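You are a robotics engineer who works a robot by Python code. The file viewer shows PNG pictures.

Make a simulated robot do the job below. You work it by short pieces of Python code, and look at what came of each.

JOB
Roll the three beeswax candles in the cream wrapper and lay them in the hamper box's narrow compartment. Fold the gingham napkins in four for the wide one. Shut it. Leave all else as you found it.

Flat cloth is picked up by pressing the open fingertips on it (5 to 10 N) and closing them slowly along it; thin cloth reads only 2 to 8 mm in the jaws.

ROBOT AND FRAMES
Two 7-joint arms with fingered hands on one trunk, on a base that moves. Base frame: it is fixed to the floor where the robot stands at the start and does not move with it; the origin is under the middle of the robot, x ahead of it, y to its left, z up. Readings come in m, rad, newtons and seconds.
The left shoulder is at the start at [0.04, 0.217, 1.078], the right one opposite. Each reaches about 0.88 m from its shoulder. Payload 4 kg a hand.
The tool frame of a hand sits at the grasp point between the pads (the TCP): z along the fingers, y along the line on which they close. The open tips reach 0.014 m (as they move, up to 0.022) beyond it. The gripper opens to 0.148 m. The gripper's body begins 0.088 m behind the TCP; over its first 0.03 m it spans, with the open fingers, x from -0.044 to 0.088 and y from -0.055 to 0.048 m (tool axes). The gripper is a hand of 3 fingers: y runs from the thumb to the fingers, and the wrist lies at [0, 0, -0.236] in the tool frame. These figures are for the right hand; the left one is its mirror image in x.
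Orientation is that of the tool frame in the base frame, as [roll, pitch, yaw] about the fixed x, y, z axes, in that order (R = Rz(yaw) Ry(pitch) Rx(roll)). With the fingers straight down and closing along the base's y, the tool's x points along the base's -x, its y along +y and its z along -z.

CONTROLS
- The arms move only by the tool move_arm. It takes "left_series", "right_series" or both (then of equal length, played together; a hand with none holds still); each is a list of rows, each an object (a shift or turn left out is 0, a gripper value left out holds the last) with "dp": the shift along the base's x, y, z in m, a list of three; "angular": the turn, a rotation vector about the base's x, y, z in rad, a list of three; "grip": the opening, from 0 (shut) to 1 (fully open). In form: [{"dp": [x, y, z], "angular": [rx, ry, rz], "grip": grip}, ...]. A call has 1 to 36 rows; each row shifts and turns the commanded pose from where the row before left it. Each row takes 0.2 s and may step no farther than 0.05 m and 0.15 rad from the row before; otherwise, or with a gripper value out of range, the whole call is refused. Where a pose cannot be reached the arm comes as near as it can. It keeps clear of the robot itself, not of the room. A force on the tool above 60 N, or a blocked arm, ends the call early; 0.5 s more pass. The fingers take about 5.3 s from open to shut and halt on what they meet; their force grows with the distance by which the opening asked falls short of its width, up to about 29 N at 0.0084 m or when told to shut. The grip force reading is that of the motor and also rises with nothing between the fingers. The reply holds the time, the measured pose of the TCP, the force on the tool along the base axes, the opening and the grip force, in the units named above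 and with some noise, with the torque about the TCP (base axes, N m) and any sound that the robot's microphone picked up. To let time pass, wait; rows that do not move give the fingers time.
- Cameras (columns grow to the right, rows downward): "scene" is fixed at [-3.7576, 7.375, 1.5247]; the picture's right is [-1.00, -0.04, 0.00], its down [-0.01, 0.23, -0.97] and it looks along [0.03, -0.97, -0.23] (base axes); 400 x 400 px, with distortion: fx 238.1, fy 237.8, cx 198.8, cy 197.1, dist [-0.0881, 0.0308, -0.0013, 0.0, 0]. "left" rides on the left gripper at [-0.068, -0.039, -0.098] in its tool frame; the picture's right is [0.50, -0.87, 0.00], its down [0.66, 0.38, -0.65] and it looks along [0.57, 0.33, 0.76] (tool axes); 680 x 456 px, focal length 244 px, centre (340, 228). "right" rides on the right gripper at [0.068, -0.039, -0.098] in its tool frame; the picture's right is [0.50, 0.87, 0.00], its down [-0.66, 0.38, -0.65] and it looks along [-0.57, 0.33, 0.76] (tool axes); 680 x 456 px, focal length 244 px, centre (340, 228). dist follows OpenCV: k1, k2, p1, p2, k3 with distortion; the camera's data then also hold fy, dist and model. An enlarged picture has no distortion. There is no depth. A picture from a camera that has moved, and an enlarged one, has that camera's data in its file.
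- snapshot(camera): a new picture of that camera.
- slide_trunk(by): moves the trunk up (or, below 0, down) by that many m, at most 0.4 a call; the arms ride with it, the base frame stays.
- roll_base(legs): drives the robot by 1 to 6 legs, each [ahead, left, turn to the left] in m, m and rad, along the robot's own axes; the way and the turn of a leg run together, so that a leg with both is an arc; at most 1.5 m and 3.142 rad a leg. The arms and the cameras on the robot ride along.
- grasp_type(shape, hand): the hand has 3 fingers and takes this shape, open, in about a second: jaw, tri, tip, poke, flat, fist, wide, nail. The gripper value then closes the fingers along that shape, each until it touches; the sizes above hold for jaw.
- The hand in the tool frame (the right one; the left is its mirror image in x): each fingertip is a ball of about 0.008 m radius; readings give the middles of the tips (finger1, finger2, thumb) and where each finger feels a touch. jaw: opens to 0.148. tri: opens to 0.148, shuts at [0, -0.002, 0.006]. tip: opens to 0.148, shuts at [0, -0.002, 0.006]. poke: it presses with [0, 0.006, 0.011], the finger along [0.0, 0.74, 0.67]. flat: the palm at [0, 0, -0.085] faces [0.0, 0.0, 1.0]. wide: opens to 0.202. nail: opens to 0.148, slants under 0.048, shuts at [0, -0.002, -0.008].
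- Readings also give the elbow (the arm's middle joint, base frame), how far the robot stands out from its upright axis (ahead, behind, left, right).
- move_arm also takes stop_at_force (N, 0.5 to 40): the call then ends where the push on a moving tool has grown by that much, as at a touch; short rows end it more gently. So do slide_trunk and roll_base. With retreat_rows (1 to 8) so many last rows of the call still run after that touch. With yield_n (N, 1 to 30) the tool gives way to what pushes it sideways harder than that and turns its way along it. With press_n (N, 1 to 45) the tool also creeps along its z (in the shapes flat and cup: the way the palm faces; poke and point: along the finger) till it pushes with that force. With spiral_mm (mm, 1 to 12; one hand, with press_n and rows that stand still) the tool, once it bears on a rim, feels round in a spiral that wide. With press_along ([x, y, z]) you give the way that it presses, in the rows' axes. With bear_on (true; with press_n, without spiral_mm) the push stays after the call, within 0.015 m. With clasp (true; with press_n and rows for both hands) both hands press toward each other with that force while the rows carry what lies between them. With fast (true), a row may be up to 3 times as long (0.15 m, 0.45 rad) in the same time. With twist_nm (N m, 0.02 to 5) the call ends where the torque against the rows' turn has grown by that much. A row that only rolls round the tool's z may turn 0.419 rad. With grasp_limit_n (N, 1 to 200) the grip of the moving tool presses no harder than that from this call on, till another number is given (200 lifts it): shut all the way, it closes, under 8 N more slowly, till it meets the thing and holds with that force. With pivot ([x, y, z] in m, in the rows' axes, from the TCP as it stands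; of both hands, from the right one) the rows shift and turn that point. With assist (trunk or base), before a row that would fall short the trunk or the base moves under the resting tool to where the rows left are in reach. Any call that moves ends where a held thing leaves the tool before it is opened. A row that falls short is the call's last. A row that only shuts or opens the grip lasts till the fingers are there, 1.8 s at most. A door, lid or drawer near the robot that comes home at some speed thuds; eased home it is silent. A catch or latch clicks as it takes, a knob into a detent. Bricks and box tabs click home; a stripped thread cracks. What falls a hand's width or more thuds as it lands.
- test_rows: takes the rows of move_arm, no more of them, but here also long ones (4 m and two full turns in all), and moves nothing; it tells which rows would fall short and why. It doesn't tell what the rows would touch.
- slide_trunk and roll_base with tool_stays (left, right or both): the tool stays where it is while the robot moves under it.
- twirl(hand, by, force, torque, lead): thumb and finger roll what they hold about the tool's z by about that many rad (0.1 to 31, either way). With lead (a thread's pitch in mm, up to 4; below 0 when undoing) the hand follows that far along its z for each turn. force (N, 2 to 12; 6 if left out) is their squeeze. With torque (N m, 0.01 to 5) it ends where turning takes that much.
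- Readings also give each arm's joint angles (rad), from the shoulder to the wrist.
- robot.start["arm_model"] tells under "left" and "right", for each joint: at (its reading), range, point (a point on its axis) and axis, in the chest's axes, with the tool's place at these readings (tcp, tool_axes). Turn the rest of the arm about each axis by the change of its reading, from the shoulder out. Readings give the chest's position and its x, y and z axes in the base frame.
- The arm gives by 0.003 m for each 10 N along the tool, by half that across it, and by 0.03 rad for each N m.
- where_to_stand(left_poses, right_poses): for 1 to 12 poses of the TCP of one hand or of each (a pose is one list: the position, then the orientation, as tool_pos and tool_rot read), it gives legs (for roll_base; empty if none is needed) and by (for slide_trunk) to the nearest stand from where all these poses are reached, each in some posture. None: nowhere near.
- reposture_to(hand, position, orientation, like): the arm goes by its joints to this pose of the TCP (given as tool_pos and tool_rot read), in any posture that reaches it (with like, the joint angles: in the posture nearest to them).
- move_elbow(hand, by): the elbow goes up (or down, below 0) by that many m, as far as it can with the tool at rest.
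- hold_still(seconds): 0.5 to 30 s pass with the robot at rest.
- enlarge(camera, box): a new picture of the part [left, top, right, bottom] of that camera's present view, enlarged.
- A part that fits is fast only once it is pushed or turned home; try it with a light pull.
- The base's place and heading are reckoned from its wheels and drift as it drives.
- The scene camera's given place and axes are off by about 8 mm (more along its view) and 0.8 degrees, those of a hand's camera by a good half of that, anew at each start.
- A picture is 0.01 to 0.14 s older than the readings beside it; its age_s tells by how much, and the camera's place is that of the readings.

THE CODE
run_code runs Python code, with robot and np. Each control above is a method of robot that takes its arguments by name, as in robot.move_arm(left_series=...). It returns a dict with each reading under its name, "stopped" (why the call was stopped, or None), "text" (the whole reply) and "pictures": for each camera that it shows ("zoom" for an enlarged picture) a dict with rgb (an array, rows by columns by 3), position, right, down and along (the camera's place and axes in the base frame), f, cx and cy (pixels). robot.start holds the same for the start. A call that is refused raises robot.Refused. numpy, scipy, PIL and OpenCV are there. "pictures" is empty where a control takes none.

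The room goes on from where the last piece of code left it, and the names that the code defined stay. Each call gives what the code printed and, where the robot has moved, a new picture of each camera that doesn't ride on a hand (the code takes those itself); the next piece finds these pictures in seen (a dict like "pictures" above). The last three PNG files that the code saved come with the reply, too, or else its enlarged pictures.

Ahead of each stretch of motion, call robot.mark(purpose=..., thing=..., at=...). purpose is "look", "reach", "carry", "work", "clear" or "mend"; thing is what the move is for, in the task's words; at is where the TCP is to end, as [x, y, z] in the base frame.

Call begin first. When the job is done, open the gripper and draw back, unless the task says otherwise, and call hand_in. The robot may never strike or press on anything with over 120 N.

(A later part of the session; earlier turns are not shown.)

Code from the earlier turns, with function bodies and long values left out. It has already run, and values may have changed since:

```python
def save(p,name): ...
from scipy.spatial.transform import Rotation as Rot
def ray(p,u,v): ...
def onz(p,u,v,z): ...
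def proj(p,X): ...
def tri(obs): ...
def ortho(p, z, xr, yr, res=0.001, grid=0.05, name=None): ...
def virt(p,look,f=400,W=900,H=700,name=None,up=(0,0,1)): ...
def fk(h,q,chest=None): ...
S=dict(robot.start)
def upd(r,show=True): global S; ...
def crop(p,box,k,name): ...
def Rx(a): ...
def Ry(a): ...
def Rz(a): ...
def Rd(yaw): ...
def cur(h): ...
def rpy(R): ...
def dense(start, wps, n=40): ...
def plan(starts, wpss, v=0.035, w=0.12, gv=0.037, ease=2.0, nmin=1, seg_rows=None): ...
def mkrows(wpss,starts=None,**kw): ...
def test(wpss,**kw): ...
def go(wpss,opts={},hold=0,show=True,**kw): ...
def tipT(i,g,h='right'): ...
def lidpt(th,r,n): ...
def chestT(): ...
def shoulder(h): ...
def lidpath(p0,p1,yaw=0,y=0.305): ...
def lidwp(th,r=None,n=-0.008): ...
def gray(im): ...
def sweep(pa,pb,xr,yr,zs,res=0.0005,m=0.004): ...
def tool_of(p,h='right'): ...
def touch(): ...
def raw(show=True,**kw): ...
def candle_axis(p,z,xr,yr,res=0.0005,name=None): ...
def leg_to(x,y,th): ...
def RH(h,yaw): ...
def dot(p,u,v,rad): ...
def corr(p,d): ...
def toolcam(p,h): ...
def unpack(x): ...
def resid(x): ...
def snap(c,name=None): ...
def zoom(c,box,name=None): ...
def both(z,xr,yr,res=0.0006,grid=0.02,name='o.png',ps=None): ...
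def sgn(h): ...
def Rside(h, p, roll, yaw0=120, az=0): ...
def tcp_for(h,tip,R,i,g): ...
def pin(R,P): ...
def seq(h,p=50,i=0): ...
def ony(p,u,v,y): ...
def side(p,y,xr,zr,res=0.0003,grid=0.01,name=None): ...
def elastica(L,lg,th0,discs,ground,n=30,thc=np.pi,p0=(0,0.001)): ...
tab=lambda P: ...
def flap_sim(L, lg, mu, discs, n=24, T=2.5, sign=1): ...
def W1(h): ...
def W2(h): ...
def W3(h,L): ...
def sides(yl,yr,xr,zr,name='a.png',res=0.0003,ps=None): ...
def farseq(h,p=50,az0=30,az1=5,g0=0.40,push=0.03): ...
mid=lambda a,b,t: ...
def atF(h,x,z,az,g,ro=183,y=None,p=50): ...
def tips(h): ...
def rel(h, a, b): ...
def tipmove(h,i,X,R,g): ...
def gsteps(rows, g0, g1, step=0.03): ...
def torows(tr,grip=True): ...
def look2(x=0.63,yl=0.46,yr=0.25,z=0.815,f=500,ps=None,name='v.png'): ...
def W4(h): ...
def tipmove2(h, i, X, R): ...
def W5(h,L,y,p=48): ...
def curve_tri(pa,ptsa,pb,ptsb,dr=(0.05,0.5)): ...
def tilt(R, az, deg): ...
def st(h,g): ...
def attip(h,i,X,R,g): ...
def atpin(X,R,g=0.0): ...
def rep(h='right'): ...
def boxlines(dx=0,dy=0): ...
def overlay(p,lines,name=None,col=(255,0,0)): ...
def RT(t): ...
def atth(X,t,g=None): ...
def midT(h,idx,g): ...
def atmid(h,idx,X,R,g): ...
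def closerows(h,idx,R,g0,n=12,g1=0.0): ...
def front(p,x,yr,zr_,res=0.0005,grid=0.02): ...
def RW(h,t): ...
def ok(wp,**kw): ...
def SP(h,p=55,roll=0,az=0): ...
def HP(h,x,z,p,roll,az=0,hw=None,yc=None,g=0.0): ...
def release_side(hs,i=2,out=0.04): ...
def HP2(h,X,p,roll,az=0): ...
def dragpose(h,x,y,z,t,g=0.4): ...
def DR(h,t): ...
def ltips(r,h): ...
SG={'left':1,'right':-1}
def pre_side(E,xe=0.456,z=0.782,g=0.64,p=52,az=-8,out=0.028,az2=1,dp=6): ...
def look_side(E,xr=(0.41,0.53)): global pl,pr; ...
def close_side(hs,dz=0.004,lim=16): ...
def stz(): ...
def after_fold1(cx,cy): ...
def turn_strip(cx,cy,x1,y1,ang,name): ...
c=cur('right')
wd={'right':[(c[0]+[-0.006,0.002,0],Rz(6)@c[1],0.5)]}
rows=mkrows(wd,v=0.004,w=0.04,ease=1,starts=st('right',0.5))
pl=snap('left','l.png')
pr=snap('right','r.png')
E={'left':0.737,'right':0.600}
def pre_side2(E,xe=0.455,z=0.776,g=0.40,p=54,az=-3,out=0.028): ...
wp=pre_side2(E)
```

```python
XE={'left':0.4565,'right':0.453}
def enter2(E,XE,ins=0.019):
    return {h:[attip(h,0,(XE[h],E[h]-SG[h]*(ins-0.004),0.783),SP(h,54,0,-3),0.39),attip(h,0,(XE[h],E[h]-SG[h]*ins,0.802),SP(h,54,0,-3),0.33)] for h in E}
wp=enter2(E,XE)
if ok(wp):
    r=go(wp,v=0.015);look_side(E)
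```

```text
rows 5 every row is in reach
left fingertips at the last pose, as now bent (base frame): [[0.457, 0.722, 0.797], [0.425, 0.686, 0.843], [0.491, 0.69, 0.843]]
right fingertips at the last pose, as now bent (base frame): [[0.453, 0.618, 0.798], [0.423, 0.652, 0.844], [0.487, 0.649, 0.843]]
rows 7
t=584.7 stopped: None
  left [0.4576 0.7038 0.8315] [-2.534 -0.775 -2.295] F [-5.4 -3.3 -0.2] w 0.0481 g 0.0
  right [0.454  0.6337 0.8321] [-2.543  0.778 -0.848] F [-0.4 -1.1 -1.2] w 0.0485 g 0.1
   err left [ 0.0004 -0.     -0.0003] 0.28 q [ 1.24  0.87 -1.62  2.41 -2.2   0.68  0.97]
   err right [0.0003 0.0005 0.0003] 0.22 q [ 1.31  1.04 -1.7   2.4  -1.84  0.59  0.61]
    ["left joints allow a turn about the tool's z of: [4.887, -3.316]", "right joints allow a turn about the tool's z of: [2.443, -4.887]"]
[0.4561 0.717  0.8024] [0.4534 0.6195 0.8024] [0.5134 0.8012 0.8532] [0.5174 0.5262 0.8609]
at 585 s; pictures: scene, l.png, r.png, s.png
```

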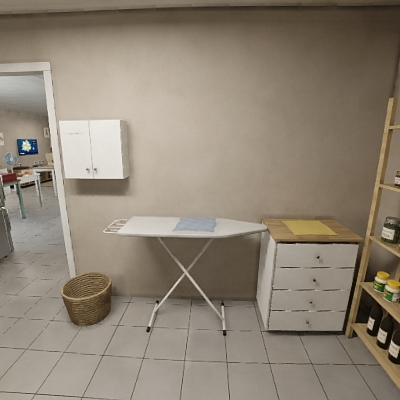

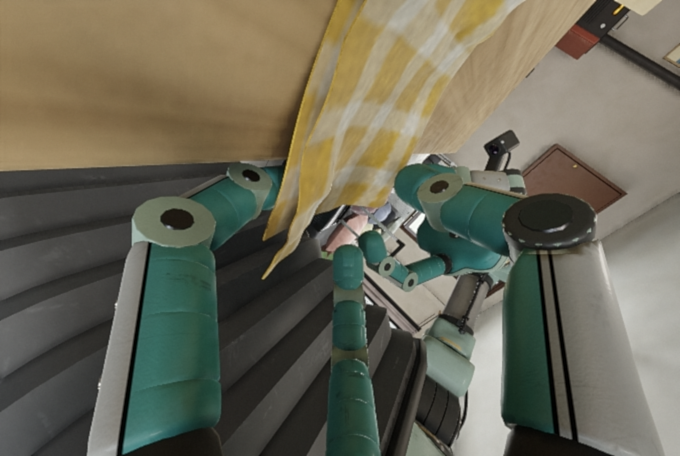

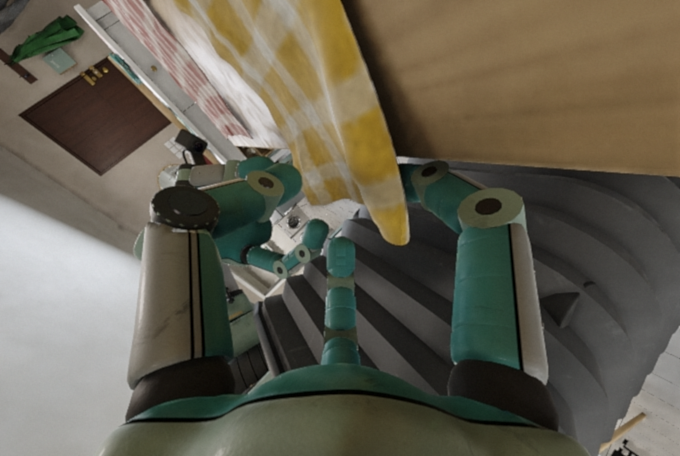

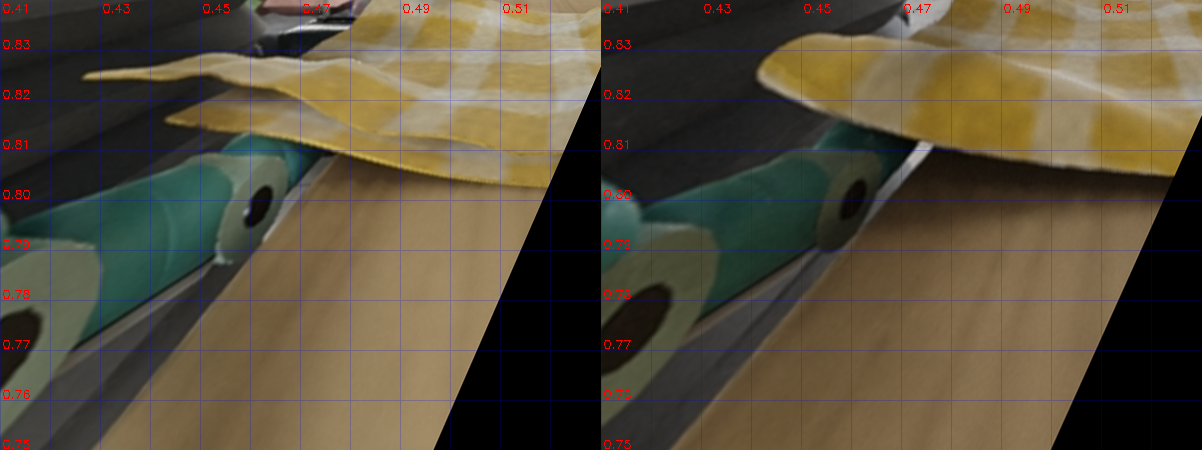

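```python
robot.mark(purpose='work',thing='yellow gingham napkin',at=[0.70,0.668,0.838])
r=close_side(E)
def pinpt(h): c=cur(h);return c[0]+c[1]@np.array([0,0,0.006])
print(pinpt('left'),pinpt('right'))
YC=(pinpt('left')[1]+pinpt('right')[1])/2;HW=(pinpt('left')[1]-pinpt('right')[1])/2
path=[(0.47,0.843,53,10,-2),(0.515,0.892,51,45,0),(0.577,0.919,48,80,0),(0.635,0.904,45,110,0),(0.673,0.872,45,120,0)]
wp={h:[HP(h,*p) for p in path] for h in E}
if min(S['left_grasp_force'],S['right_grasp_force'])>10 and ok(wp,starts=stz()):
    r=go(wp,starts=stz(),v=0.02)
    pl=snap('left','l.png');pr=snap('right','r.png')
    ps=both(0.805,(0.54,0.78),(0.54,0.80),res=0.0005,ps={'left':pl,'right':pr})
```

```text
rows 14
t=587.9 stopped: None
  left [0.457  0.717  0.8157] [-2.534 -0.775 -2.295] F [-5.  -4.7  1. ] w 0.0055 g 16.3
  right [0.4539 0.62   0.8166] [-2.543  0.78  -0.848] F [-0.5  0.3 -0.7] w 0.0084 g 16.3
   err left [ 0.0004 -0.0002 -0.0007] 0.0 q [ 1.22  0.91 -1.65  2.4  -2.17  0.64  0.9 ]
   err right [-0.      0.0007  0.0002] 0.11 q [ 1.28  1.08 -1.71  2.37 -1.77  0.56  0.49]
    ["left joints allow a turn about the tool's z of: [4.887, -3.316]", "right joints allow a turn about the tool's z of: [2.618, -4.887]"]
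w 0.0055 g 16.3 F [-5.0, -4.7, 1.0] tips [[-0.0075, 0.0049, 0.0054], [0.0063, 0.0012, 0.0042], [0.0001, -0.0081, 0.0041]] [] [0.8053 0.8172 0.8167]
w 0.0084 g 16.3 F [-0.5, 0.3, -0.7] tips [[0.0082, 0.0036, 0.0041], [-0.006, 0.0022, 0.0033], [-0.0001, -0.0097, 0.0039]] [] [0.807  0.818  0.8183]
[0.4573 0.7121 0.8122] [0.4541 0.6249 0.8131]
rows 20 every row is in reach
left fingertips at the last pose, as now bent (base frame): [[0.664, 0.71, 0.876], [0.678, 0.714, 0.874], [0.672, 0.72, 0.868]]
right fingertips at the last pose, as now bent (base frame): [[0.664, 0.626, 0.875], [0.679, 0.624, 0.875], [0.673, 0.617, 0.867]]
rows 21
t=593.0 stopped: None
  left [0.6723 0.7173 0.8756] [ 2.351  0.    -0.002] F [-4.2 -2.3 -0.1] w 0.0053 g 16.8
  right [0.6733 0.6199 0.8758] [2.358 0.    3.14 ] F [ 0.1 -0.3 -0.3] w 0.0084 g 16.0
   err left [-0.0007  0.0009 -0.0006] 0.32 q [ 1.46  0.61 -1.5   1.56 -1.44  1.11  2.06]
   err right [ 0.0003 -0.0007 -0.0004] 0.14 q [ 1.58  0.69 -1.69  1.54 -1.22  1.08  1.87]
    ["left joints allow a turn about the tool's z of: [5.061, -1.745]", "right joints allow a turn about the tool's z of: [1.222, -4.887]"]
at 593 s; pictures: scene, l.png, r.png, o.png
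```

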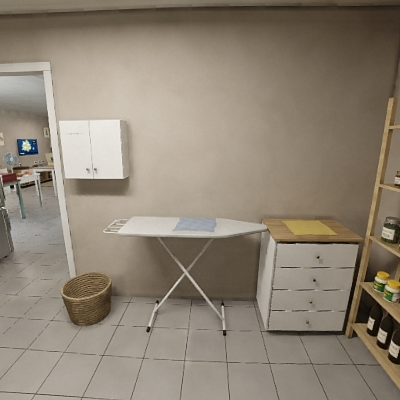

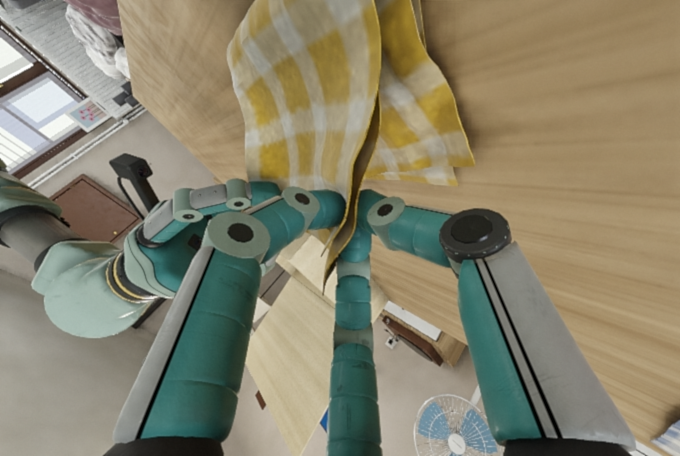

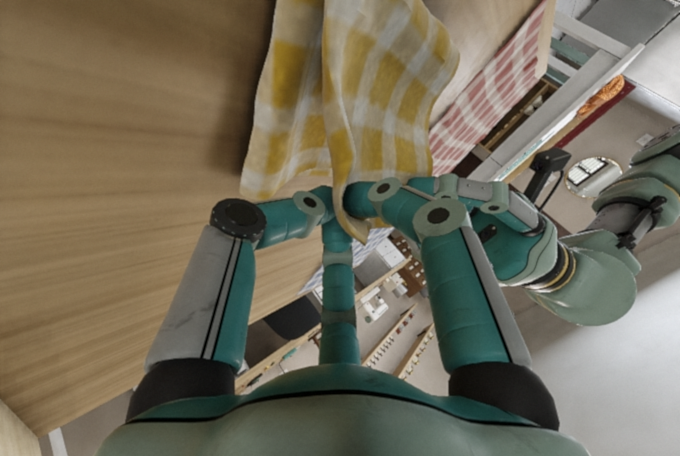

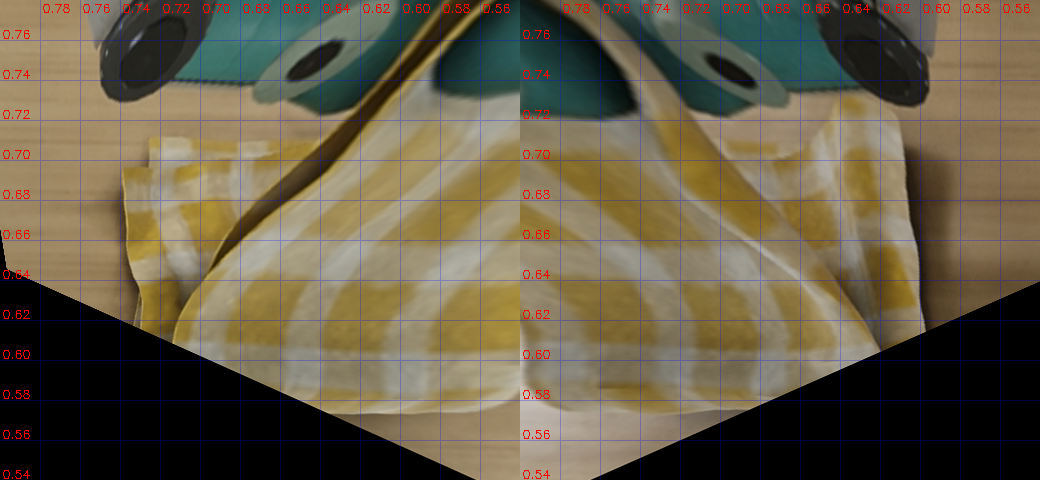

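```python
def lay2(T,name,cx,cy):
    wp={h:[HP2(h,(T[h][0]-0.003,T[h][1],0.853),45,120),HP2(h,(T[h][0],T[h][1],0.835),45,120)] for h in T}
    if not ok(wp,starts=stz()): return False
    go(wp,starts=stz(),v=0.015)
    robot.mark(purpose='clear',thing=name,at=[cx,cy-0.03,0.91])
    W=release_side(T,out=0.045)
    for h in T:
        p_,R_,g_=W[h][-1];W[h].append((p_+[-0.005,SG[h]*0.006,0.04],R_,0.34))
    W['left'].append(((cx+0.04,cy+0.15,0.915),tilt(RH('left',30),95,28),0.4))
    W['right'].append(((cx+0.01,cy-0.035,0.91),tilt(Rd(68),270,10),0.34))
    if not ok(W,starts=stz()): return False
    go(W,starts=stz(),v=0.03);return True
lay2({'left':(0.692,0.712),'right':(0.694,0.625)},'yellow gingham napkin',0.573,0.668)
pl=snap('left','l.png');pr=snap('right','r.png')
ps=both(0.812,(0.52,0.76),(0.55,0.79),res=0.0005,ps={'left':pl,'right':pr})
```

```text
rows 4 every row is in reach
left fingertips at the last pose, as now bent (base frame): [[0.685, 0.709, 0.84], [0.698, 0.713, 0.838], [0.692, 0.719, 0.831]]
right fingertips at the last pose, as now bent (base frame): [[0.685, 0.626, 0.839], [0.7, 0.624, 0.838], [0.694, 0.619, 0.831]]
rows 5
t=594.9 stopped: None
  left [0.6925 0.7162 0.8393] [2.361 0.    0.   ] F [-4.2 -2.7  1.3] w 0.0053 g 16.1
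  right [0.6941 0.6213 0.8389] [2.358 0.    3.14 ] F [ 0.7 -0.5 -0.5] w 0.0084 g 16.4
   err left [ 0.0005 -0.      0.0001] 0.28 q [ 1.41  0.56 -1.51  1.44 -1.43  1.11  1.96]
   err right [ 0.0001  0.0005 -0.0003] 0.14 q [ 1.51  0.64 -1.69  1.41 -1.21  1.08  1.76]
    ["left joints allow a turn about the tool's z of: [4.887, -1.047]", "right joints allow a turn about the tool's z of: [1.745, -4.712]"]
rows 23 every row is in reach
left fingertips at the last pose, as now bent (base frame): [[0.604, 0.814, 0.911], [0.617, 0.813, 0.914], [0.617, 0.822, 0.909]]
right fingertips at the last pose, as now bent (base frame): [[0.577, 0.627, 0.905], [0.584, 0.64, 0.908], [0.59, 0.631, 0.906]]
rows 23
t=600.6 stopped: None
  left [0.613  0.8189 0.916 ] [ 2.728 -0.274 -0.468] F [-2.5 -1.9  0. ] w 0.0576 g 0.0
  right [0.583 0.634 0.911] [ 3.077  0.159 -1.962] F [0.8 0.  0.1] w 0.05 g 0.0
   err left [0.     0.0009 0.001 ] 0.22 q [ 1.71  0.82 -1.61  1.87 -1.64  1.36  1.69]
   err right [0.    0.001 0.001] 0.21 q [ 1.95  0.48 -1.88  1.87 -1.64  1.41  1.27]
    ["left joints allow a turn about the tool's z of: [4.538, -1.222]", "right joints allow a turn about the tool's z of: [1.745, -4.189]"]
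at 601 s; pictures: scene, l.png, r.png, o.png
```

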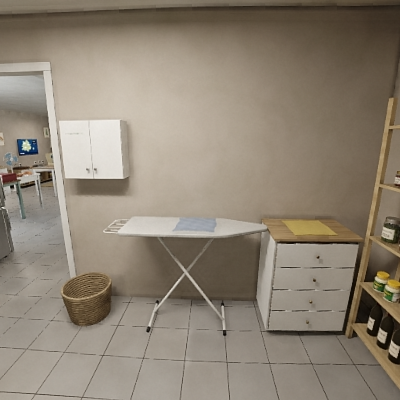

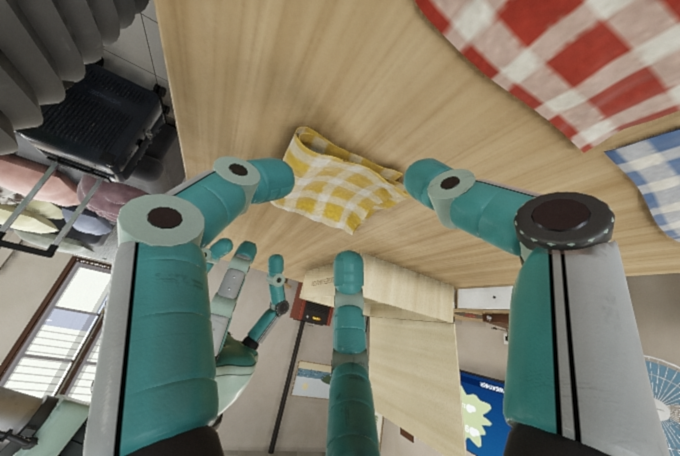

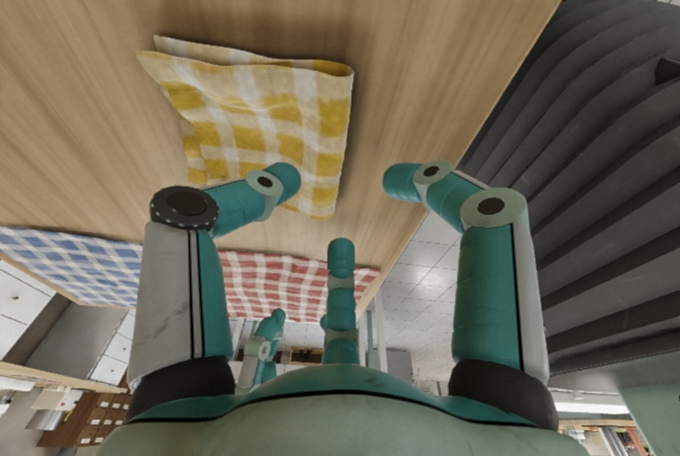

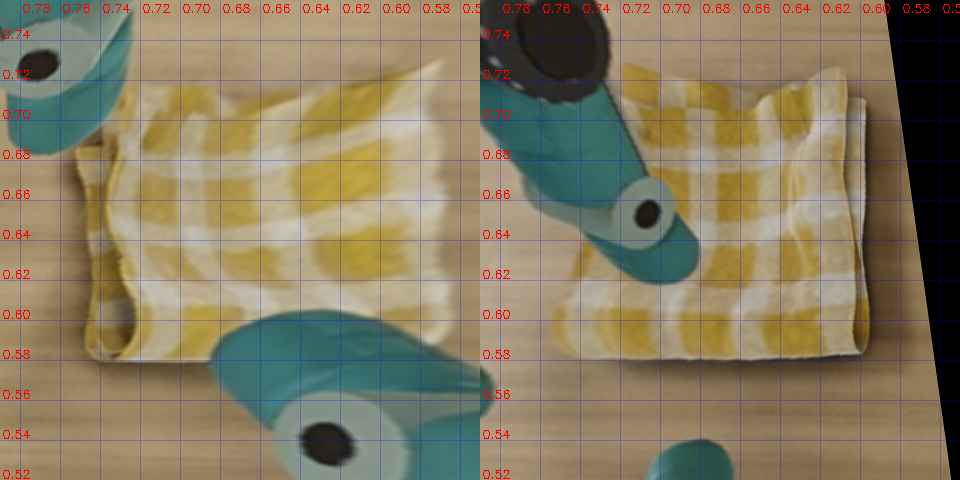

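```python
def pick_packet(xf,yc,name,yaw=90):
    R=tilt(Rd(yaw),yaw+90,2);u=np.array([np.cos(np.radians(yaw-90)),np.sin(np.radians(yaw-90)),0])
    P=np.array([xf,yc,0])+u*0.0013
    robot.mark(purpose='reach',thing=name,at=[float(P[0]),float(P[1]),0.815])
    wp={'right':[(P+[0,-0.003,0.855],R,0.32),(P+[0,0,0.8195],R,0.32)]}
    if not ok(wp): return
    go(wp,v=0.022)
    raw(right_series=[{'dp':[0,0,0]}]*6,press_n=7);rep('right')
    raw(right_series=closerows('right',(2,),R,0.32,9)+[{'dp':[0,0,0]}]*2,press_n=6,grasp_limit_n=18);rep('right')
pick_packet(0.580,0.669,'folded yellow gingham napkin')
pl=snap('left','l.png');pr=snap('right','r.png')
```

```text
rows 7 every row is in reach
right fingertips at the last pose, as now bent (base frame): [[0.565, 0.64, 0.812], [0.565, 0.697, 0.812], [0.614, 0.668, 0.814]]
rows 8
t=603.3 stopped: None
  left [0.6131 0.819  0.9156] [ 2.728 -0.274 -0.468] F [-2.5 -1.9  0. ] w 0.0576 g 0.1
  right [0.5816 0.6684 0.8191] [-3.108  0.    -1.567] F [0.5 1.  0.2] w 0.0479 g 0.0
   err right [ 0.0003 -0.0006 -0.0004] 0.23 q [ 1.84  0.25 -2.01  1.82 -1.82  1.36  1.09]
    ["right joints allow a turn about the tool's z of: [2.443, -4.014]"]
t=604.8 stopped: None
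  left [0.6124 0.8186 0.9157] [ 2.728 -0.274 -0.468] F [-2.5 -1.9  0.2] w 0.0576 g 0.0
  right [0.5815 0.6686 0.8154] [-3.11   0.    -1.567] F [0.4 0.3 8.6] w 0.0471 g 0.1
w 0.0471 g 0.1 F [0.4, 0.3, 8.6] tips [[0.0271, 0.0162, 0.0058], [-0.0269, 0.0163, 0.0063], [0.0, -0.0306, 0.0059]] ['right_touch: [[0.0241, 0.0191, 0.0147], [-0.0232, 0.0197, 0.0147], -]'] [0.8091 0.8086 0.8105]
t=607.6 stopped: None
  left [0.6125 0.8188 0.9158] [ 2.728 -0.274 -0.468] F [-2.5 -1.9 -0.3] w 0.0576 g 0.1
  right [0.6048 0.6694 0.8141] [-3.105  0.    -1.567] F [-0.9  0.4  5.3] w 0.015 g 18.2
w 0.015 g 18.2 F [-0.9, 0.4, 5.3] tips [[0.0048, 0.0067, 0.0021], [-0.0063, 0.0045, 0.0019], [0.0002, -0.0106, 0.0032]] [] [0.8118 0.812  0.8113]
at 608 s; pictures: scene, l.png, r.png
```

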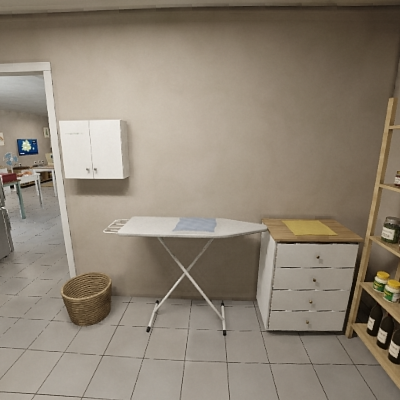

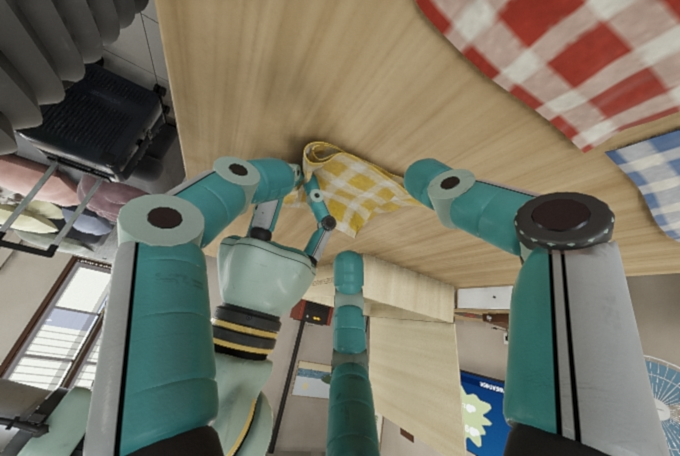

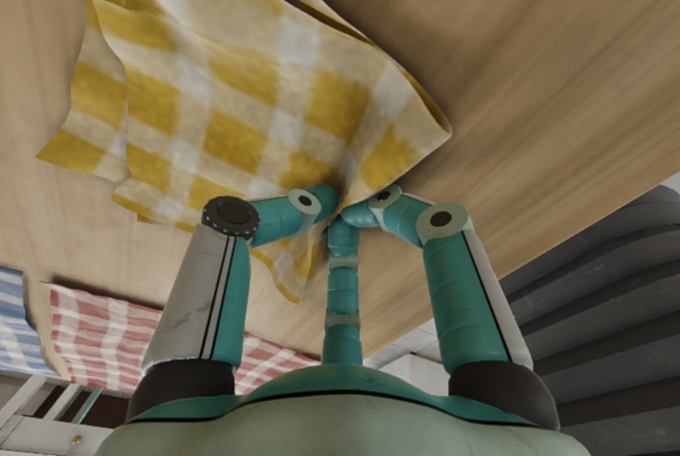

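```python
robot.mark(purpose='carry',thing='folded yellow gingham napkin',at=[0.899,0.34,0.83])
c=cur('right')
wp={'right':[(c[0]+[0.018,0,0.055],Rd(90)),(c[0]+[0.06,-0.015,0.125],Rd(100)),(c[0]+[0.075,-0.06,0.19],Rd(122))]}
if ok(wp,starts=st('right',0.0)):
    r=go(wp,starts=st('right',0.0),v=0.025);rep('right')
    pl=snap('left','l.png');pr=snap('right','r.png')
```

```text
rows 10 every row is in reach
right fingertips at the last pose, as now bent (base frame): [[0.677, 0.601, 0.999], [0.672, 0.611, 0.999], [0.688, 0.614, 0.998]]
rows 11
t=610.3 stopped: None
  left [0.6128 0.8187 0.9156] [ 2.728 -0.274 -0.468] F [-2.7 -1.7 -0.1] w 0.0576 g 0.0
  right [0.6805 0.6086 1.0018] [ 3.14  -0.002 -1.014] F [ 1.1  0.3 -0.5] w 0.0148 g 18.6
   err right [ 0.0007 -0.0008 -0.0023] 0.18 q [ 2.11  0.26 -2.    1.29 -1.55  1.78 -0.23]
    ["right joints allow a turn about the tool's z of: [3.316, -2.618]"]
w 0.0148 g 18.6 F [1.1, 0.3, -0.5] tips [[0.0054, 0.0049, 0.0022], [-0.0063, 0.0046, 0.0021], [-0.0006, -0.0108, 0.0037]] [] [0.9996 0.9997 0.9981]
at 610 s; pictures: scene, l.png, r.png
```

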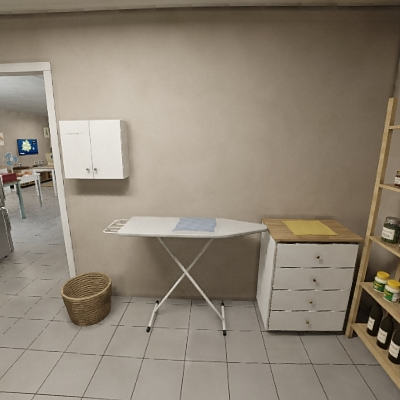

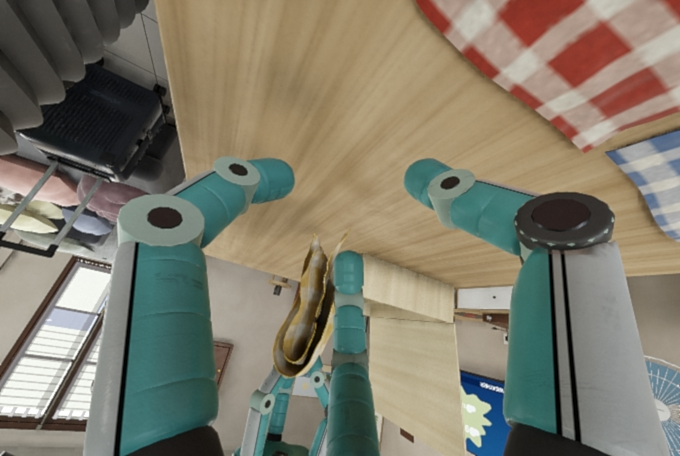

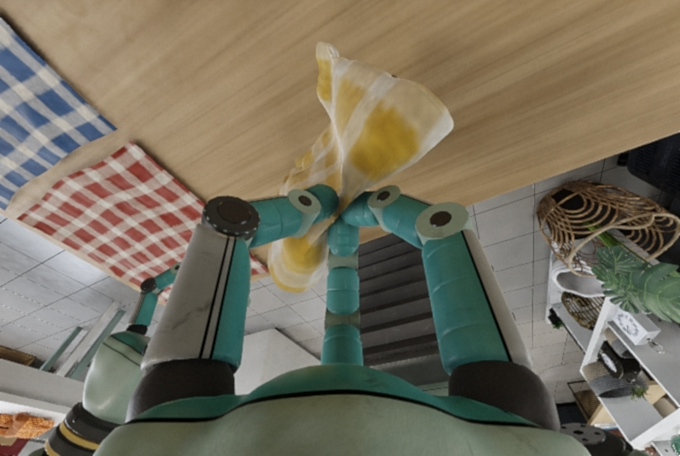

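```python
r=robot.roll_base(legs=[leg_to(0.19,0.62,0.35)]);upd(r);print(S['robot x, y, heading'],shoulder('right'))
R1=tilt(Rd(180),180,2)
wp={'right':[((0.83,0.58,1.035),tilt(Rd(165),180,2)),((0.898,0.42,1.025),R1)]}
if ok(wp,starts=st('right',0.0)):
    r=go(wp,starts=st('right',0.0),v=0.035)
    pr=snap('right');pl=snap('left')
    overlay(pr,boxlines(0,0.003),'r.png')
    uv,_=proj(pl,np.array([0.9,0.42,0.95]));print(uv)
    z=zoom('left',[uv[0]-80,uv[1]-80,uv[0]+80,uv[1]+80])
    a=side(z,0.42,(0.78,1.02),(0.85,1.06),res=0.0003,name='a.png');print(pl['position'])
```

```text
t=613.0 stopped: None
  left [0.6059 0.9004 0.9154] [ 2.728 -0.272 -0.115] F [-1.4 -2.7 -0.1] w 0.0576 g 0.1
  right [0.7417 0.7263 1.0011] [ 3.136  0.    -0.661] F [0.6 0.8 0.1] w 0.0148 g 17.7
[0.1884, 0.6223, 0.344] [0.3009 0.4289 1.0785]
rows 12 every row is in reach
right fingertips at the last pose, as now bent (base frame): [[0.902, 0.415, 1.023], [0.891, 0.416, 1.023], [0.897, 0.431, 1.021]]
rows 12
t=616.6 stopped: None
  left [0.6057 0.8994 0.9159] [ 2.73  -0.274 -0.115] F [-2.3 -2.6  0.2] w 0.0576 g 0.2
  right [0.8973 0.4198 1.0254] [-3.14  -0.033  0.   ] F [0.2 1.  0.1] w 0.0148 g 18.1
   err right [-0.0007 -0.0002  0.0004] 0.14 q [ 2.12  0.65 -2.19  0.83 -1.76  2.01 -1.82]
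    ["right joints allow a turn about the tool's z of: [4.887, -1.047]"]
[281.3971 313.2777]
[0.5334 0.9752 0.9639]
at 617 s; pictures: scene, r.png, a.png
```

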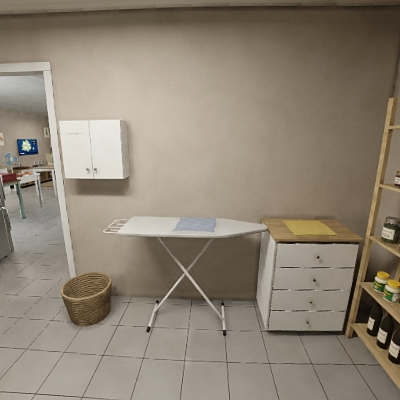

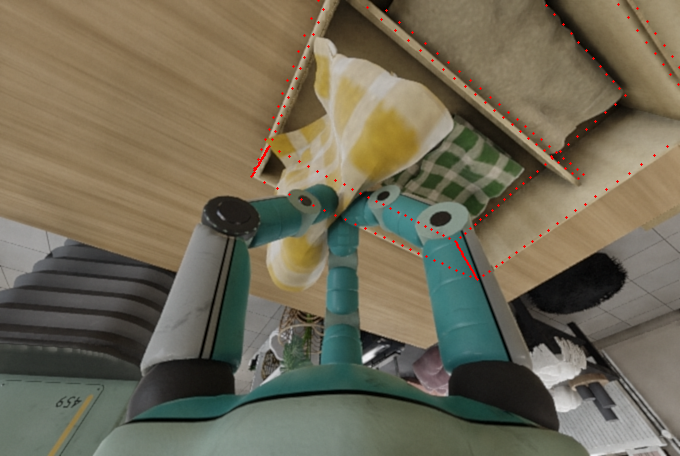

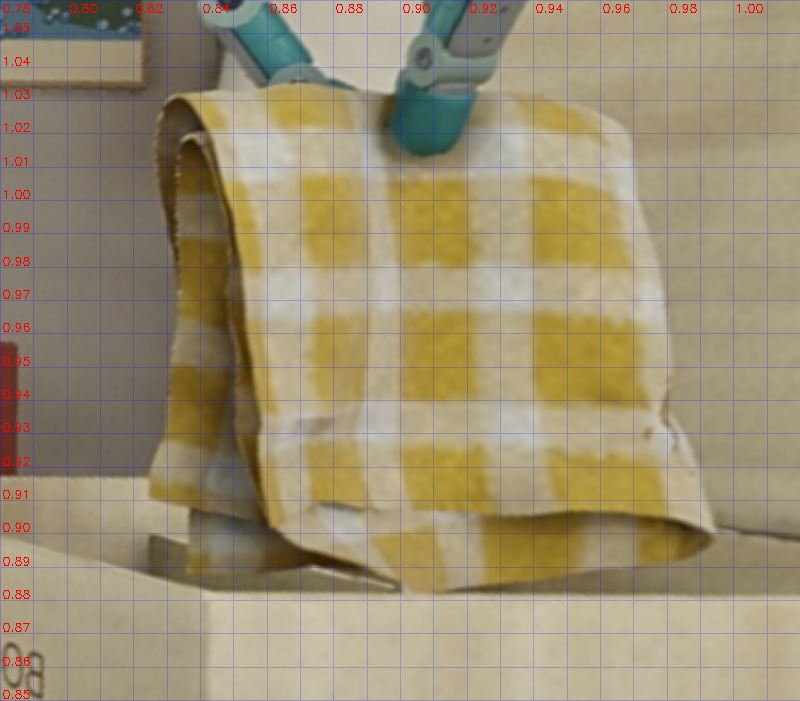

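```python
def sideuv(p,y,x,z_): return proj(p,np.array([x,y,z_]))[0]
u1=sideuv(z,0.42,0.903,0.883);print(tri([(z,*u1),(pr,269,141)]))
u1=sideuv(z,0.42,0.994,0.898);print(tri([(z,*u1),(pr,318,39)]))
zz=zoom('right',[230,10,470,250],'z.png')
```

```text
(array([0.8599, 0.4787, 0.8929]), [array([-4.4,  0.3]), array([-0.8, -3.9])])
(array([0.9509, 0.4708, 0.9041]), [array([-0.8, -0.2]), array([-0.2, -1.2])])
at 617 s; pictures: z.png
```

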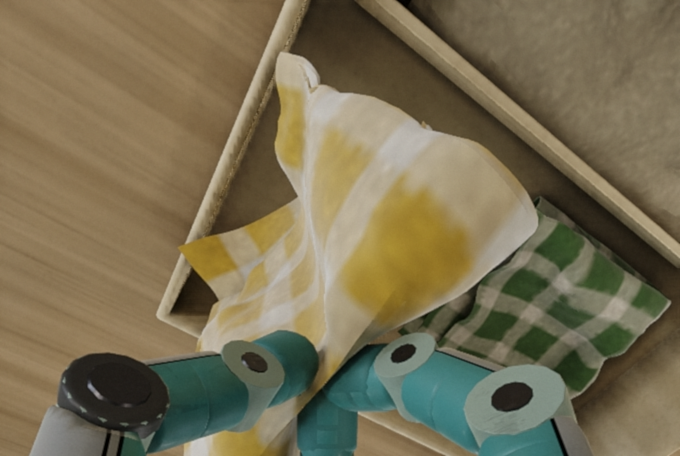

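```python
robot.mark(purpose='carry',thing='folded yellow gingham napkin',at=[0.899,0.338,0.832])
R2=tilt(R1,270,15)
wp={'right':[((0.899,0.400,1.018),R1),((0.899,0.403,0.99),R1),((0.899,0.437,0.945),R1),((0.899,0.388,0.892),tilt(R1,270,9)),((0.899,0.338,0.832),R2)]}
if ok(wp,starts=st('right',0.0)):
    r=go(wp,starts=st('right',0.0),v=0.018)
    pr=snap('right','r.png');rep()
    im=ortho(pr,0.812,(0.79,1.01),(0.22,0.50),res=0.0004,grid=0.02,name='o.png')
```

```text
rows 10 every row is in reach
right fingertips at the last pose, as now bent (base frame): [[0.904, 0.334, 0.829], [0.893, 0.335, 0.828], [0.899, 0.35, 0.831]]
rows 17
t=620.6 stopped: None
  left [0.6058 0.8989 0.9159] [ 2.73  -0.274 -0.117] F [-2.  -2.4  0.4] w 0.0576 g 0.1
  right [0.8985 0.3377 0.8308] [-2.876 -0.033 -0.01 ] F [0.5 0.9 0.5] w 0.0148 g 17.9
   err right [-0.0005 -0.0003 -0.0012] 0.22 q [ 1.71  0.97 -1.95  0.9  -1.55  1.57 -1.84]
    ["right joints allow a turn about the tool's z of: [4.887, -1.047]"]
w 0.0148 g 17.9 F [0.5, 0.9, 0.5] tips [[0.0054, 0.0049, 0.0022], [-0.0063, 0.0046, 0.0021], [-0.0006, -0.0108, 0.0037]] [] [0.8276 0.8274 0.83  ]
at 621 s; pictures: scene, r.png, o.png
```

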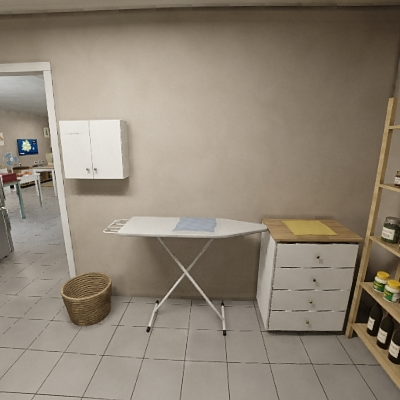

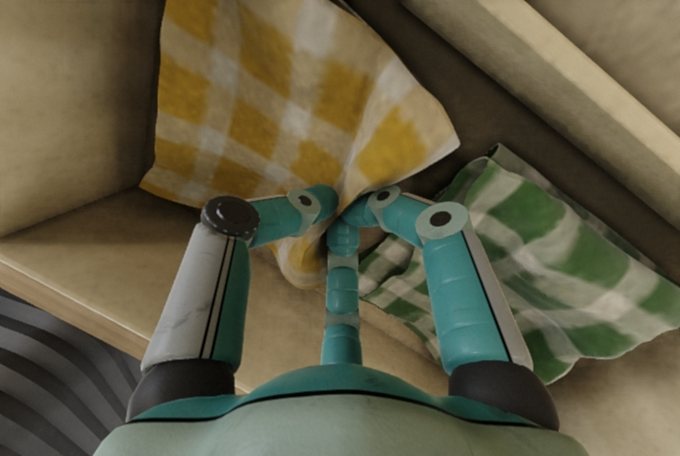

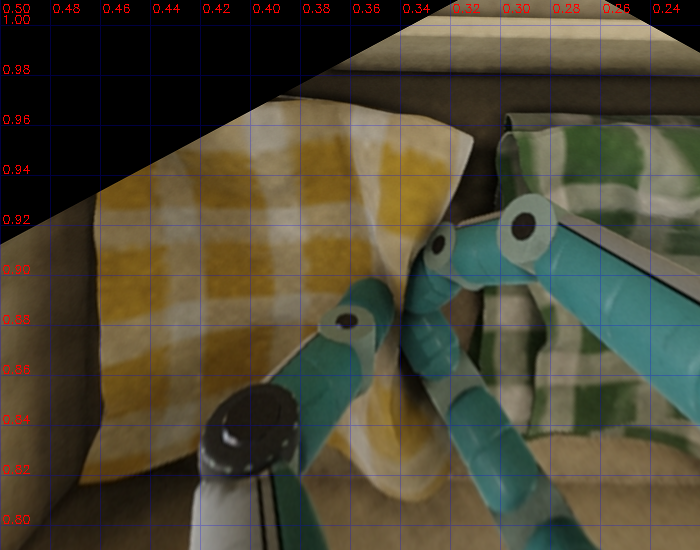

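```python
robot.mark(purpose='clear',thing='folded yellow gingham napkin',at=[0.87,0.39,0.99])
c=cur('right')
wp={'right':[(c[0]+[0,0.0,-0.001],c[1],0.27),(c[0]+[0,-0.006,0.035],c[1],0.30),((0.897,0.345,0.925),tilt(Rd(178),240,8),0.33),((0.87,0.39,0.995),tilt(Rd(160),190,6),0.4)]}
if ok(wp,starts=st('right',0.06)):
    r=go(wp,starts=st('right',0.06),v=0.025)
    pr=snap('right','r.png');rep()
    im=ortho(pr,0.815,(0.79,1.10),(0.10,0.50),res=0.0005,grid=0.02,name='o.png')
```

```text
rows 14 every row is in reach
right fingertips at the last pose, as now bent (base frame): [[0.874, 0.384, 0.994], [0.864, 0.389, 0.993], [0.875, 0.401, 0.992]]
rows 16
t=625.1 stopped: None
  left [0.6058 0.8994 0.9158] [ 2.73  -0.274 -0.115] F [-2.1 -2.5  0.4] w 0.0576 g 0.1
  right [0.8697 0.3902 0.9956] [-3.094 -0.098 -0.351] F [0.3 0.9 0.6] w 0.0581 g 0.0
   err right [-0.0003  0.0002  0.0006] 0.51 q [ 2.14  0.88 -2.08  1.22 -1.88  1.88 -1.22]
    ["right joints allow a turn about the tool's z of: [4.363, -1.745]"]
w 0.0581 g 0.0 F [0.3, 0.9, 0.6] tips [[0.0333, 0.0176, 0.0063], [-0.0315, 0.019, 0.0056], [0.0001, -0.0382, 0.0061]] [] [0.9918 0.9861 0.9914]
at 625 s; pictures: scene, r.png, o.png
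```

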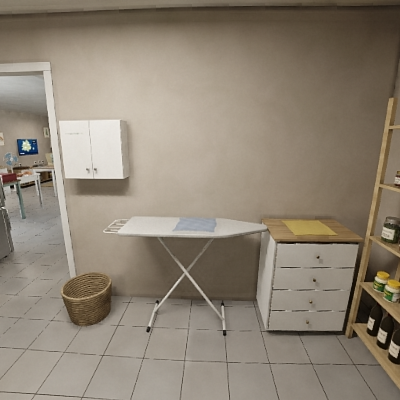

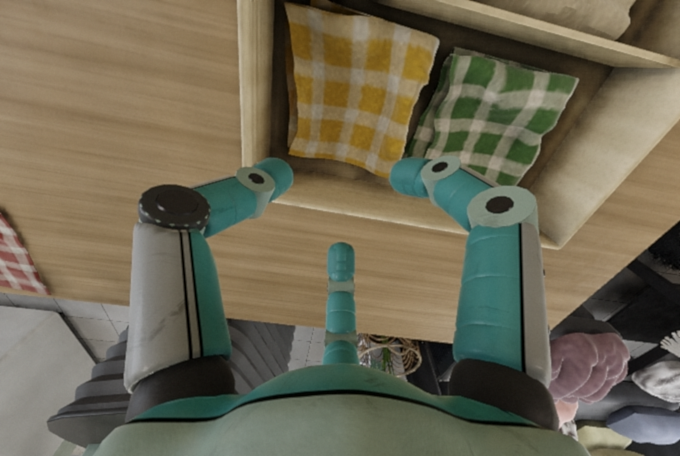

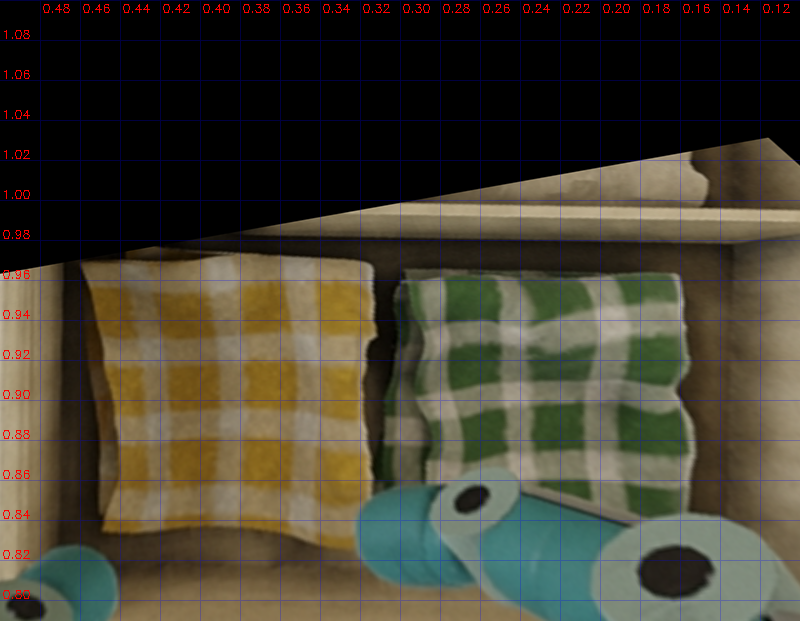

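```python
def fakecam(pos,rpy,h='right'):
    R=Rot.from_euler('xyz',rpy).as_matrix();s=1 if h=='right' else -1
    return dict(position=np.array(pos)+R@np.array([s*0.068,-0.039,-0.098]),right=R@np.array([0.5,s*0.87,0]),down=R@np.array([-s*0.66,0.38,-0.65]),along=R@np.array([-s*0.57,0.33,0.76]),f=244,cx=340,cy=228)
p610=fakecam([0.6805,0.6086,1.0018],[3.14,-0.002,-1.014])
for uv in [(95,352),(115,360),(60,330),(100,300),(20,300)]: print(uv,onz(p610,*uv,0))
p569=fakecam([0.6518,0.6246,0.9055],[3.051,0.047,-2.62])
for uv in [(610,290),(570,280),(640,270),(600,250),(670,290)]: print(uv,onz(p569,*uv,0))
print([l for l in S['text'].split('\n') if 'stands out' in l])
```

```text
(95, 352) [-0.3842  4.0741  0.    ]
(115, 360) [-0.6061  4.0949  0.    ]
(60, 330) [0.0389 3.8657 0.    ]
(100, 300) [0.1469 3.0432 0.    ]
(20, 300) [0.4467 3.5971 0.    ]
(610, 290) [-0.5575  3.4845  0.    ]
(570, 280) [-0.213   3.0446  0.    ]
(640, 270) [-0.7094  3.2128  0.    ]
(600, 250) [-0.3634  2.6759  0.    ]
(670, 290) [-1.0721  3.8504  0.    ]
['stands out: [0.66, 0.28, 0.53, 0.56]']
at 625 s; pictures: none, as the robot has not moved
```

```python
robot.mark(purpose='reach',thing='red gingham napkin',at=[0.555,1.0,0.82])
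r=robot.roll_base(legs=[leg_to(0.120,0.998,0.0)]);upd(r);print(S['robot x, y, heading'],shoulder('right'),shoulder('left'))
y0=0.998
wp={'left':[((0.59,1.10,0.915),tilt(RH('left',60),130,15),0.4),dragpose('left',0.545,y0+0.085,0.895,10)],
    'right':[((0.62,0.76,0.965),tilt(Rd(110),185,8),0.4),dragpose('right',0.545,y0-0.085,0.895,10)]}
if ok(wp):
    r=go(wp,v=0.04)
    ps=both(0.803,(0.42,0.82),(0.80,1.20),res=0.0006)
```

```text
t=628.0 stopped: None
  left [0.6106 1.1098 0.9158] [ 2.728 -0.274 -0.468] F [-3.  -1.2  0.4] w 0.0576 g 0.1
  right [0.6834 0.5412 0.996 ] [-3.094 -0.094 -0.702] F [1.1 0.7 0.4] w 0.0581 g 0.0
[0.1235, 0.9935, -0.009] [0.1616 0.772  1.0782] [0.1654 1.2051 1.0786]
rows 14 every row is in reach
left fingertips at the last pose, as now bent (base frame): [[0.545, 1.116, 0.895], [0.545, 1.05, 0.895], [0.6, 1.083, 0.905]]
right fingertips at the last pose, as now bent (base frame): [[0.546, 0.879, 0.895], [0.545, 0.944, 0.895], [0.601, 0.912, 0.905]]
rows 13
t=631.8 stopped: None
  left [0.5623 1.0832 0.9042] [-2.967  0.    -1.571] F [-0.8  0.6  0.9] w 0.0576 g 0.0
  right [0.5627 0.9123 0.9041] [-2.969  0.002 -1.571] F [ 0.8  0.7 -0.3] w 0.0581 g 0.1
   err left [-0.0002  0.0002  0.    ] 0.01 q [ 1.97  0.5  -1.87  2.11 -1.96  1.56  1.12]
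   err right [ 0.0002 -0.0007 -0.0001] 0.16 q [ 1.83  0.46 -1.68  2.07 -2.09  1.77  1.05]
    ["left joints allow a turn about the tool's z of: [4.189, -2.443]", "right joints allow a turn about the tool's z of: [2.443, -4.189]"]
at 632 s; pictures: scene, o.png
```

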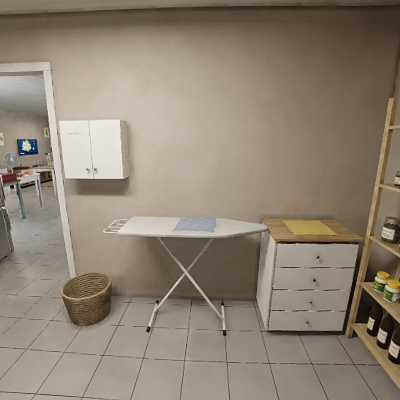

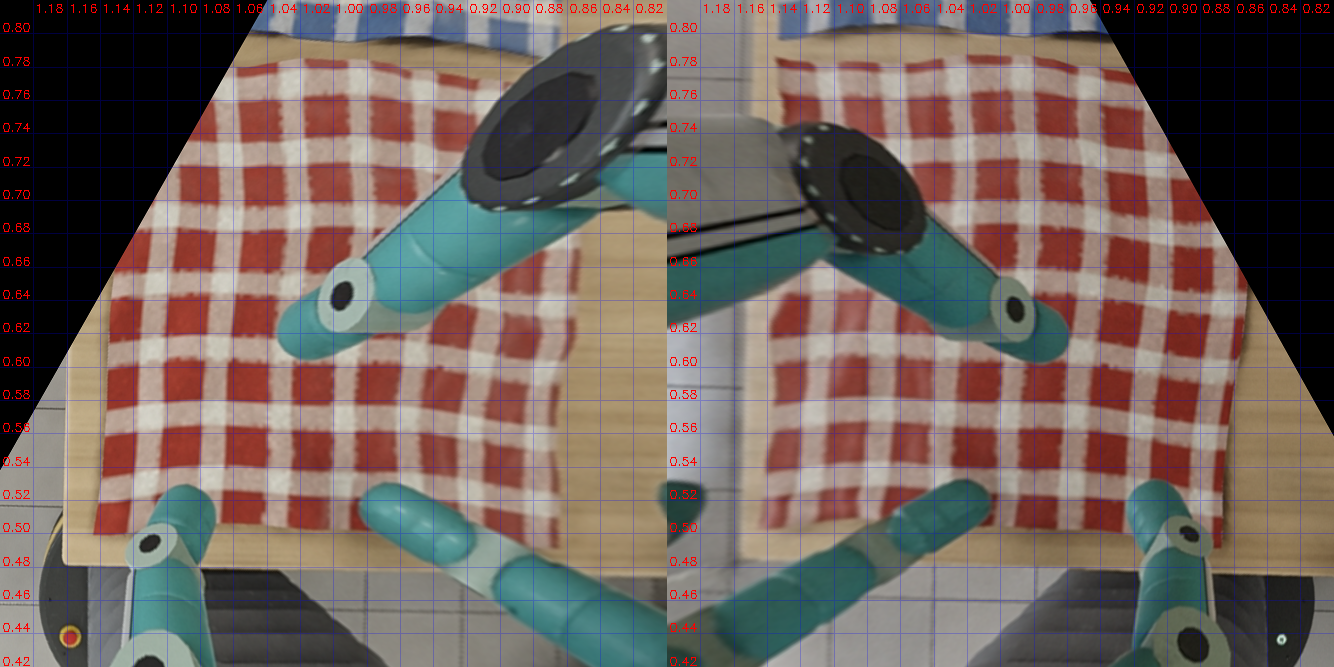

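```python
def drag(xl,xr,y0,dxl,dxr,dy,t0,t1,name):
    wp={'left':[dragpose('left',xl,y0+0.085,0.8125,t0)],'right':[dragpose('right',xr,y0-0.085,0.8125,t0)]}
    wd={'left':[dragpose('left',xl+dxl,y0+dy+0.085,0.8125,t1)],'right':[dragpose('right',xr+dxr,y0+dy-0.085,0.8125,t1)]}
    if not ok({h:wp[h]+wd[h] for h in wp}): return False
    go(wp,v=0.025)
    robot.mark(purpose='work',thing=name,at=[xl+dxl+0.017,y0+dy,0.82])
    rows=mkrows(wd,v=0.02 if abs(dxl)>0.1 else 0.01,starts={h:wp[h][0] for h in wp})
    for k in rows: rows[k]=[{'dp':[0,0,0]}]*7+rows[k]
    raw(**rows,press_n=6,press_along=[0,0,-1]);rep('left');rep('right');return True
drag(0.552,0.546,1.002,-0.048,-0.045,0,10,10,'red gingham napkin')
ps=both(0.803,(0.42,0.62),(0.82,1.18),res=0.0005)
```

```text
rows 6 every row is in reach
left fingertips at the last pose, as now bent (base frame): [[0.504, 1.12, 0.812], [0.505, 1.054, 0.812], [0.559, 1.087, 0.822]]
right fingertips at the last pose, as now bent (base frame): [[0.502, 0.884, 0.813], [0.501, 0.949, 0.812], [0.557, 0.917, 0.823]]
rows 6
t=633.5 stopped: None
  left [0.5692 1.0868 0.8214] [-2.967  0.    -1.571] F [-1.4 -0.2  0.4] w 0.0576 g 0.1
  right [0.5635 0.9171 0.8218] [-2.969  0.002 -1.571] F [0.9 1.  1. ] w 0.0581 g 0.0
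   err left [-0.0003 -0.0002 -0.0003] 0.01 q [ 1.82  0.48 -1.97  2.1  -2.12  1.45  1.22]
   err right [0.     0.0001 0.0001] 0.16 q [ 1.68  0.44 -1.78  2.08 -2.24  1.66  1.15]
    ["left joints allow a turn about the tool's z of: [4.363, -2.443]", "right joints allow a turn about the tool's z of: [2.269, -4.363]"]
t=636.9 stopped: None
  left [0.5224 1.0868 0.819 ] [-2.965 -0.002 -1.571] F [2.  0.4 6.4] w 0.0576 g 0.0
  right [0.5197 0.9175 0.819 ] [-2.964 -0.002 -1.571] F [3.3 1.3 5.6] w 0.0595 g 0.0
w 0.0576 g 0.0 F [2.0, 0.4, 6.4] tips [[-0.0321, 0.0184, 0.0064], [0.0329, 0.0176, 0.006], [0.0, -0.0362, 0.0058]] ['left_touch: [[-0.0287, 0.0223, 0.0147], [0.0305, 0.0223, 0.0145], -]', 'right_touch: [[0.0313, 0.0239, 0.0147], [-0.03, 0.0233, 0.0146], -]'] [0.8094 0.8101 0.8196]
w 0.0595 g 0.0 F [3.3, 1.3, 5.6] tips [[0.0332, 0.0195, 0.0065], [-0.0329, 0.0194, 0.0061], [0.0001, -0.0382, 0.0061]] ['left_touch: [[-0.0287, 0.0223, 0.0147], [0.0305, 0.0223, 0.0145], -]', 'right_touch: [[0.0313, 0.0239, 0.0147], [-0.03, 0.0233, 0.0146], -]'] [0.8092 0.8095 0.8197]
at 637 s; pictures: scene, o.png
```

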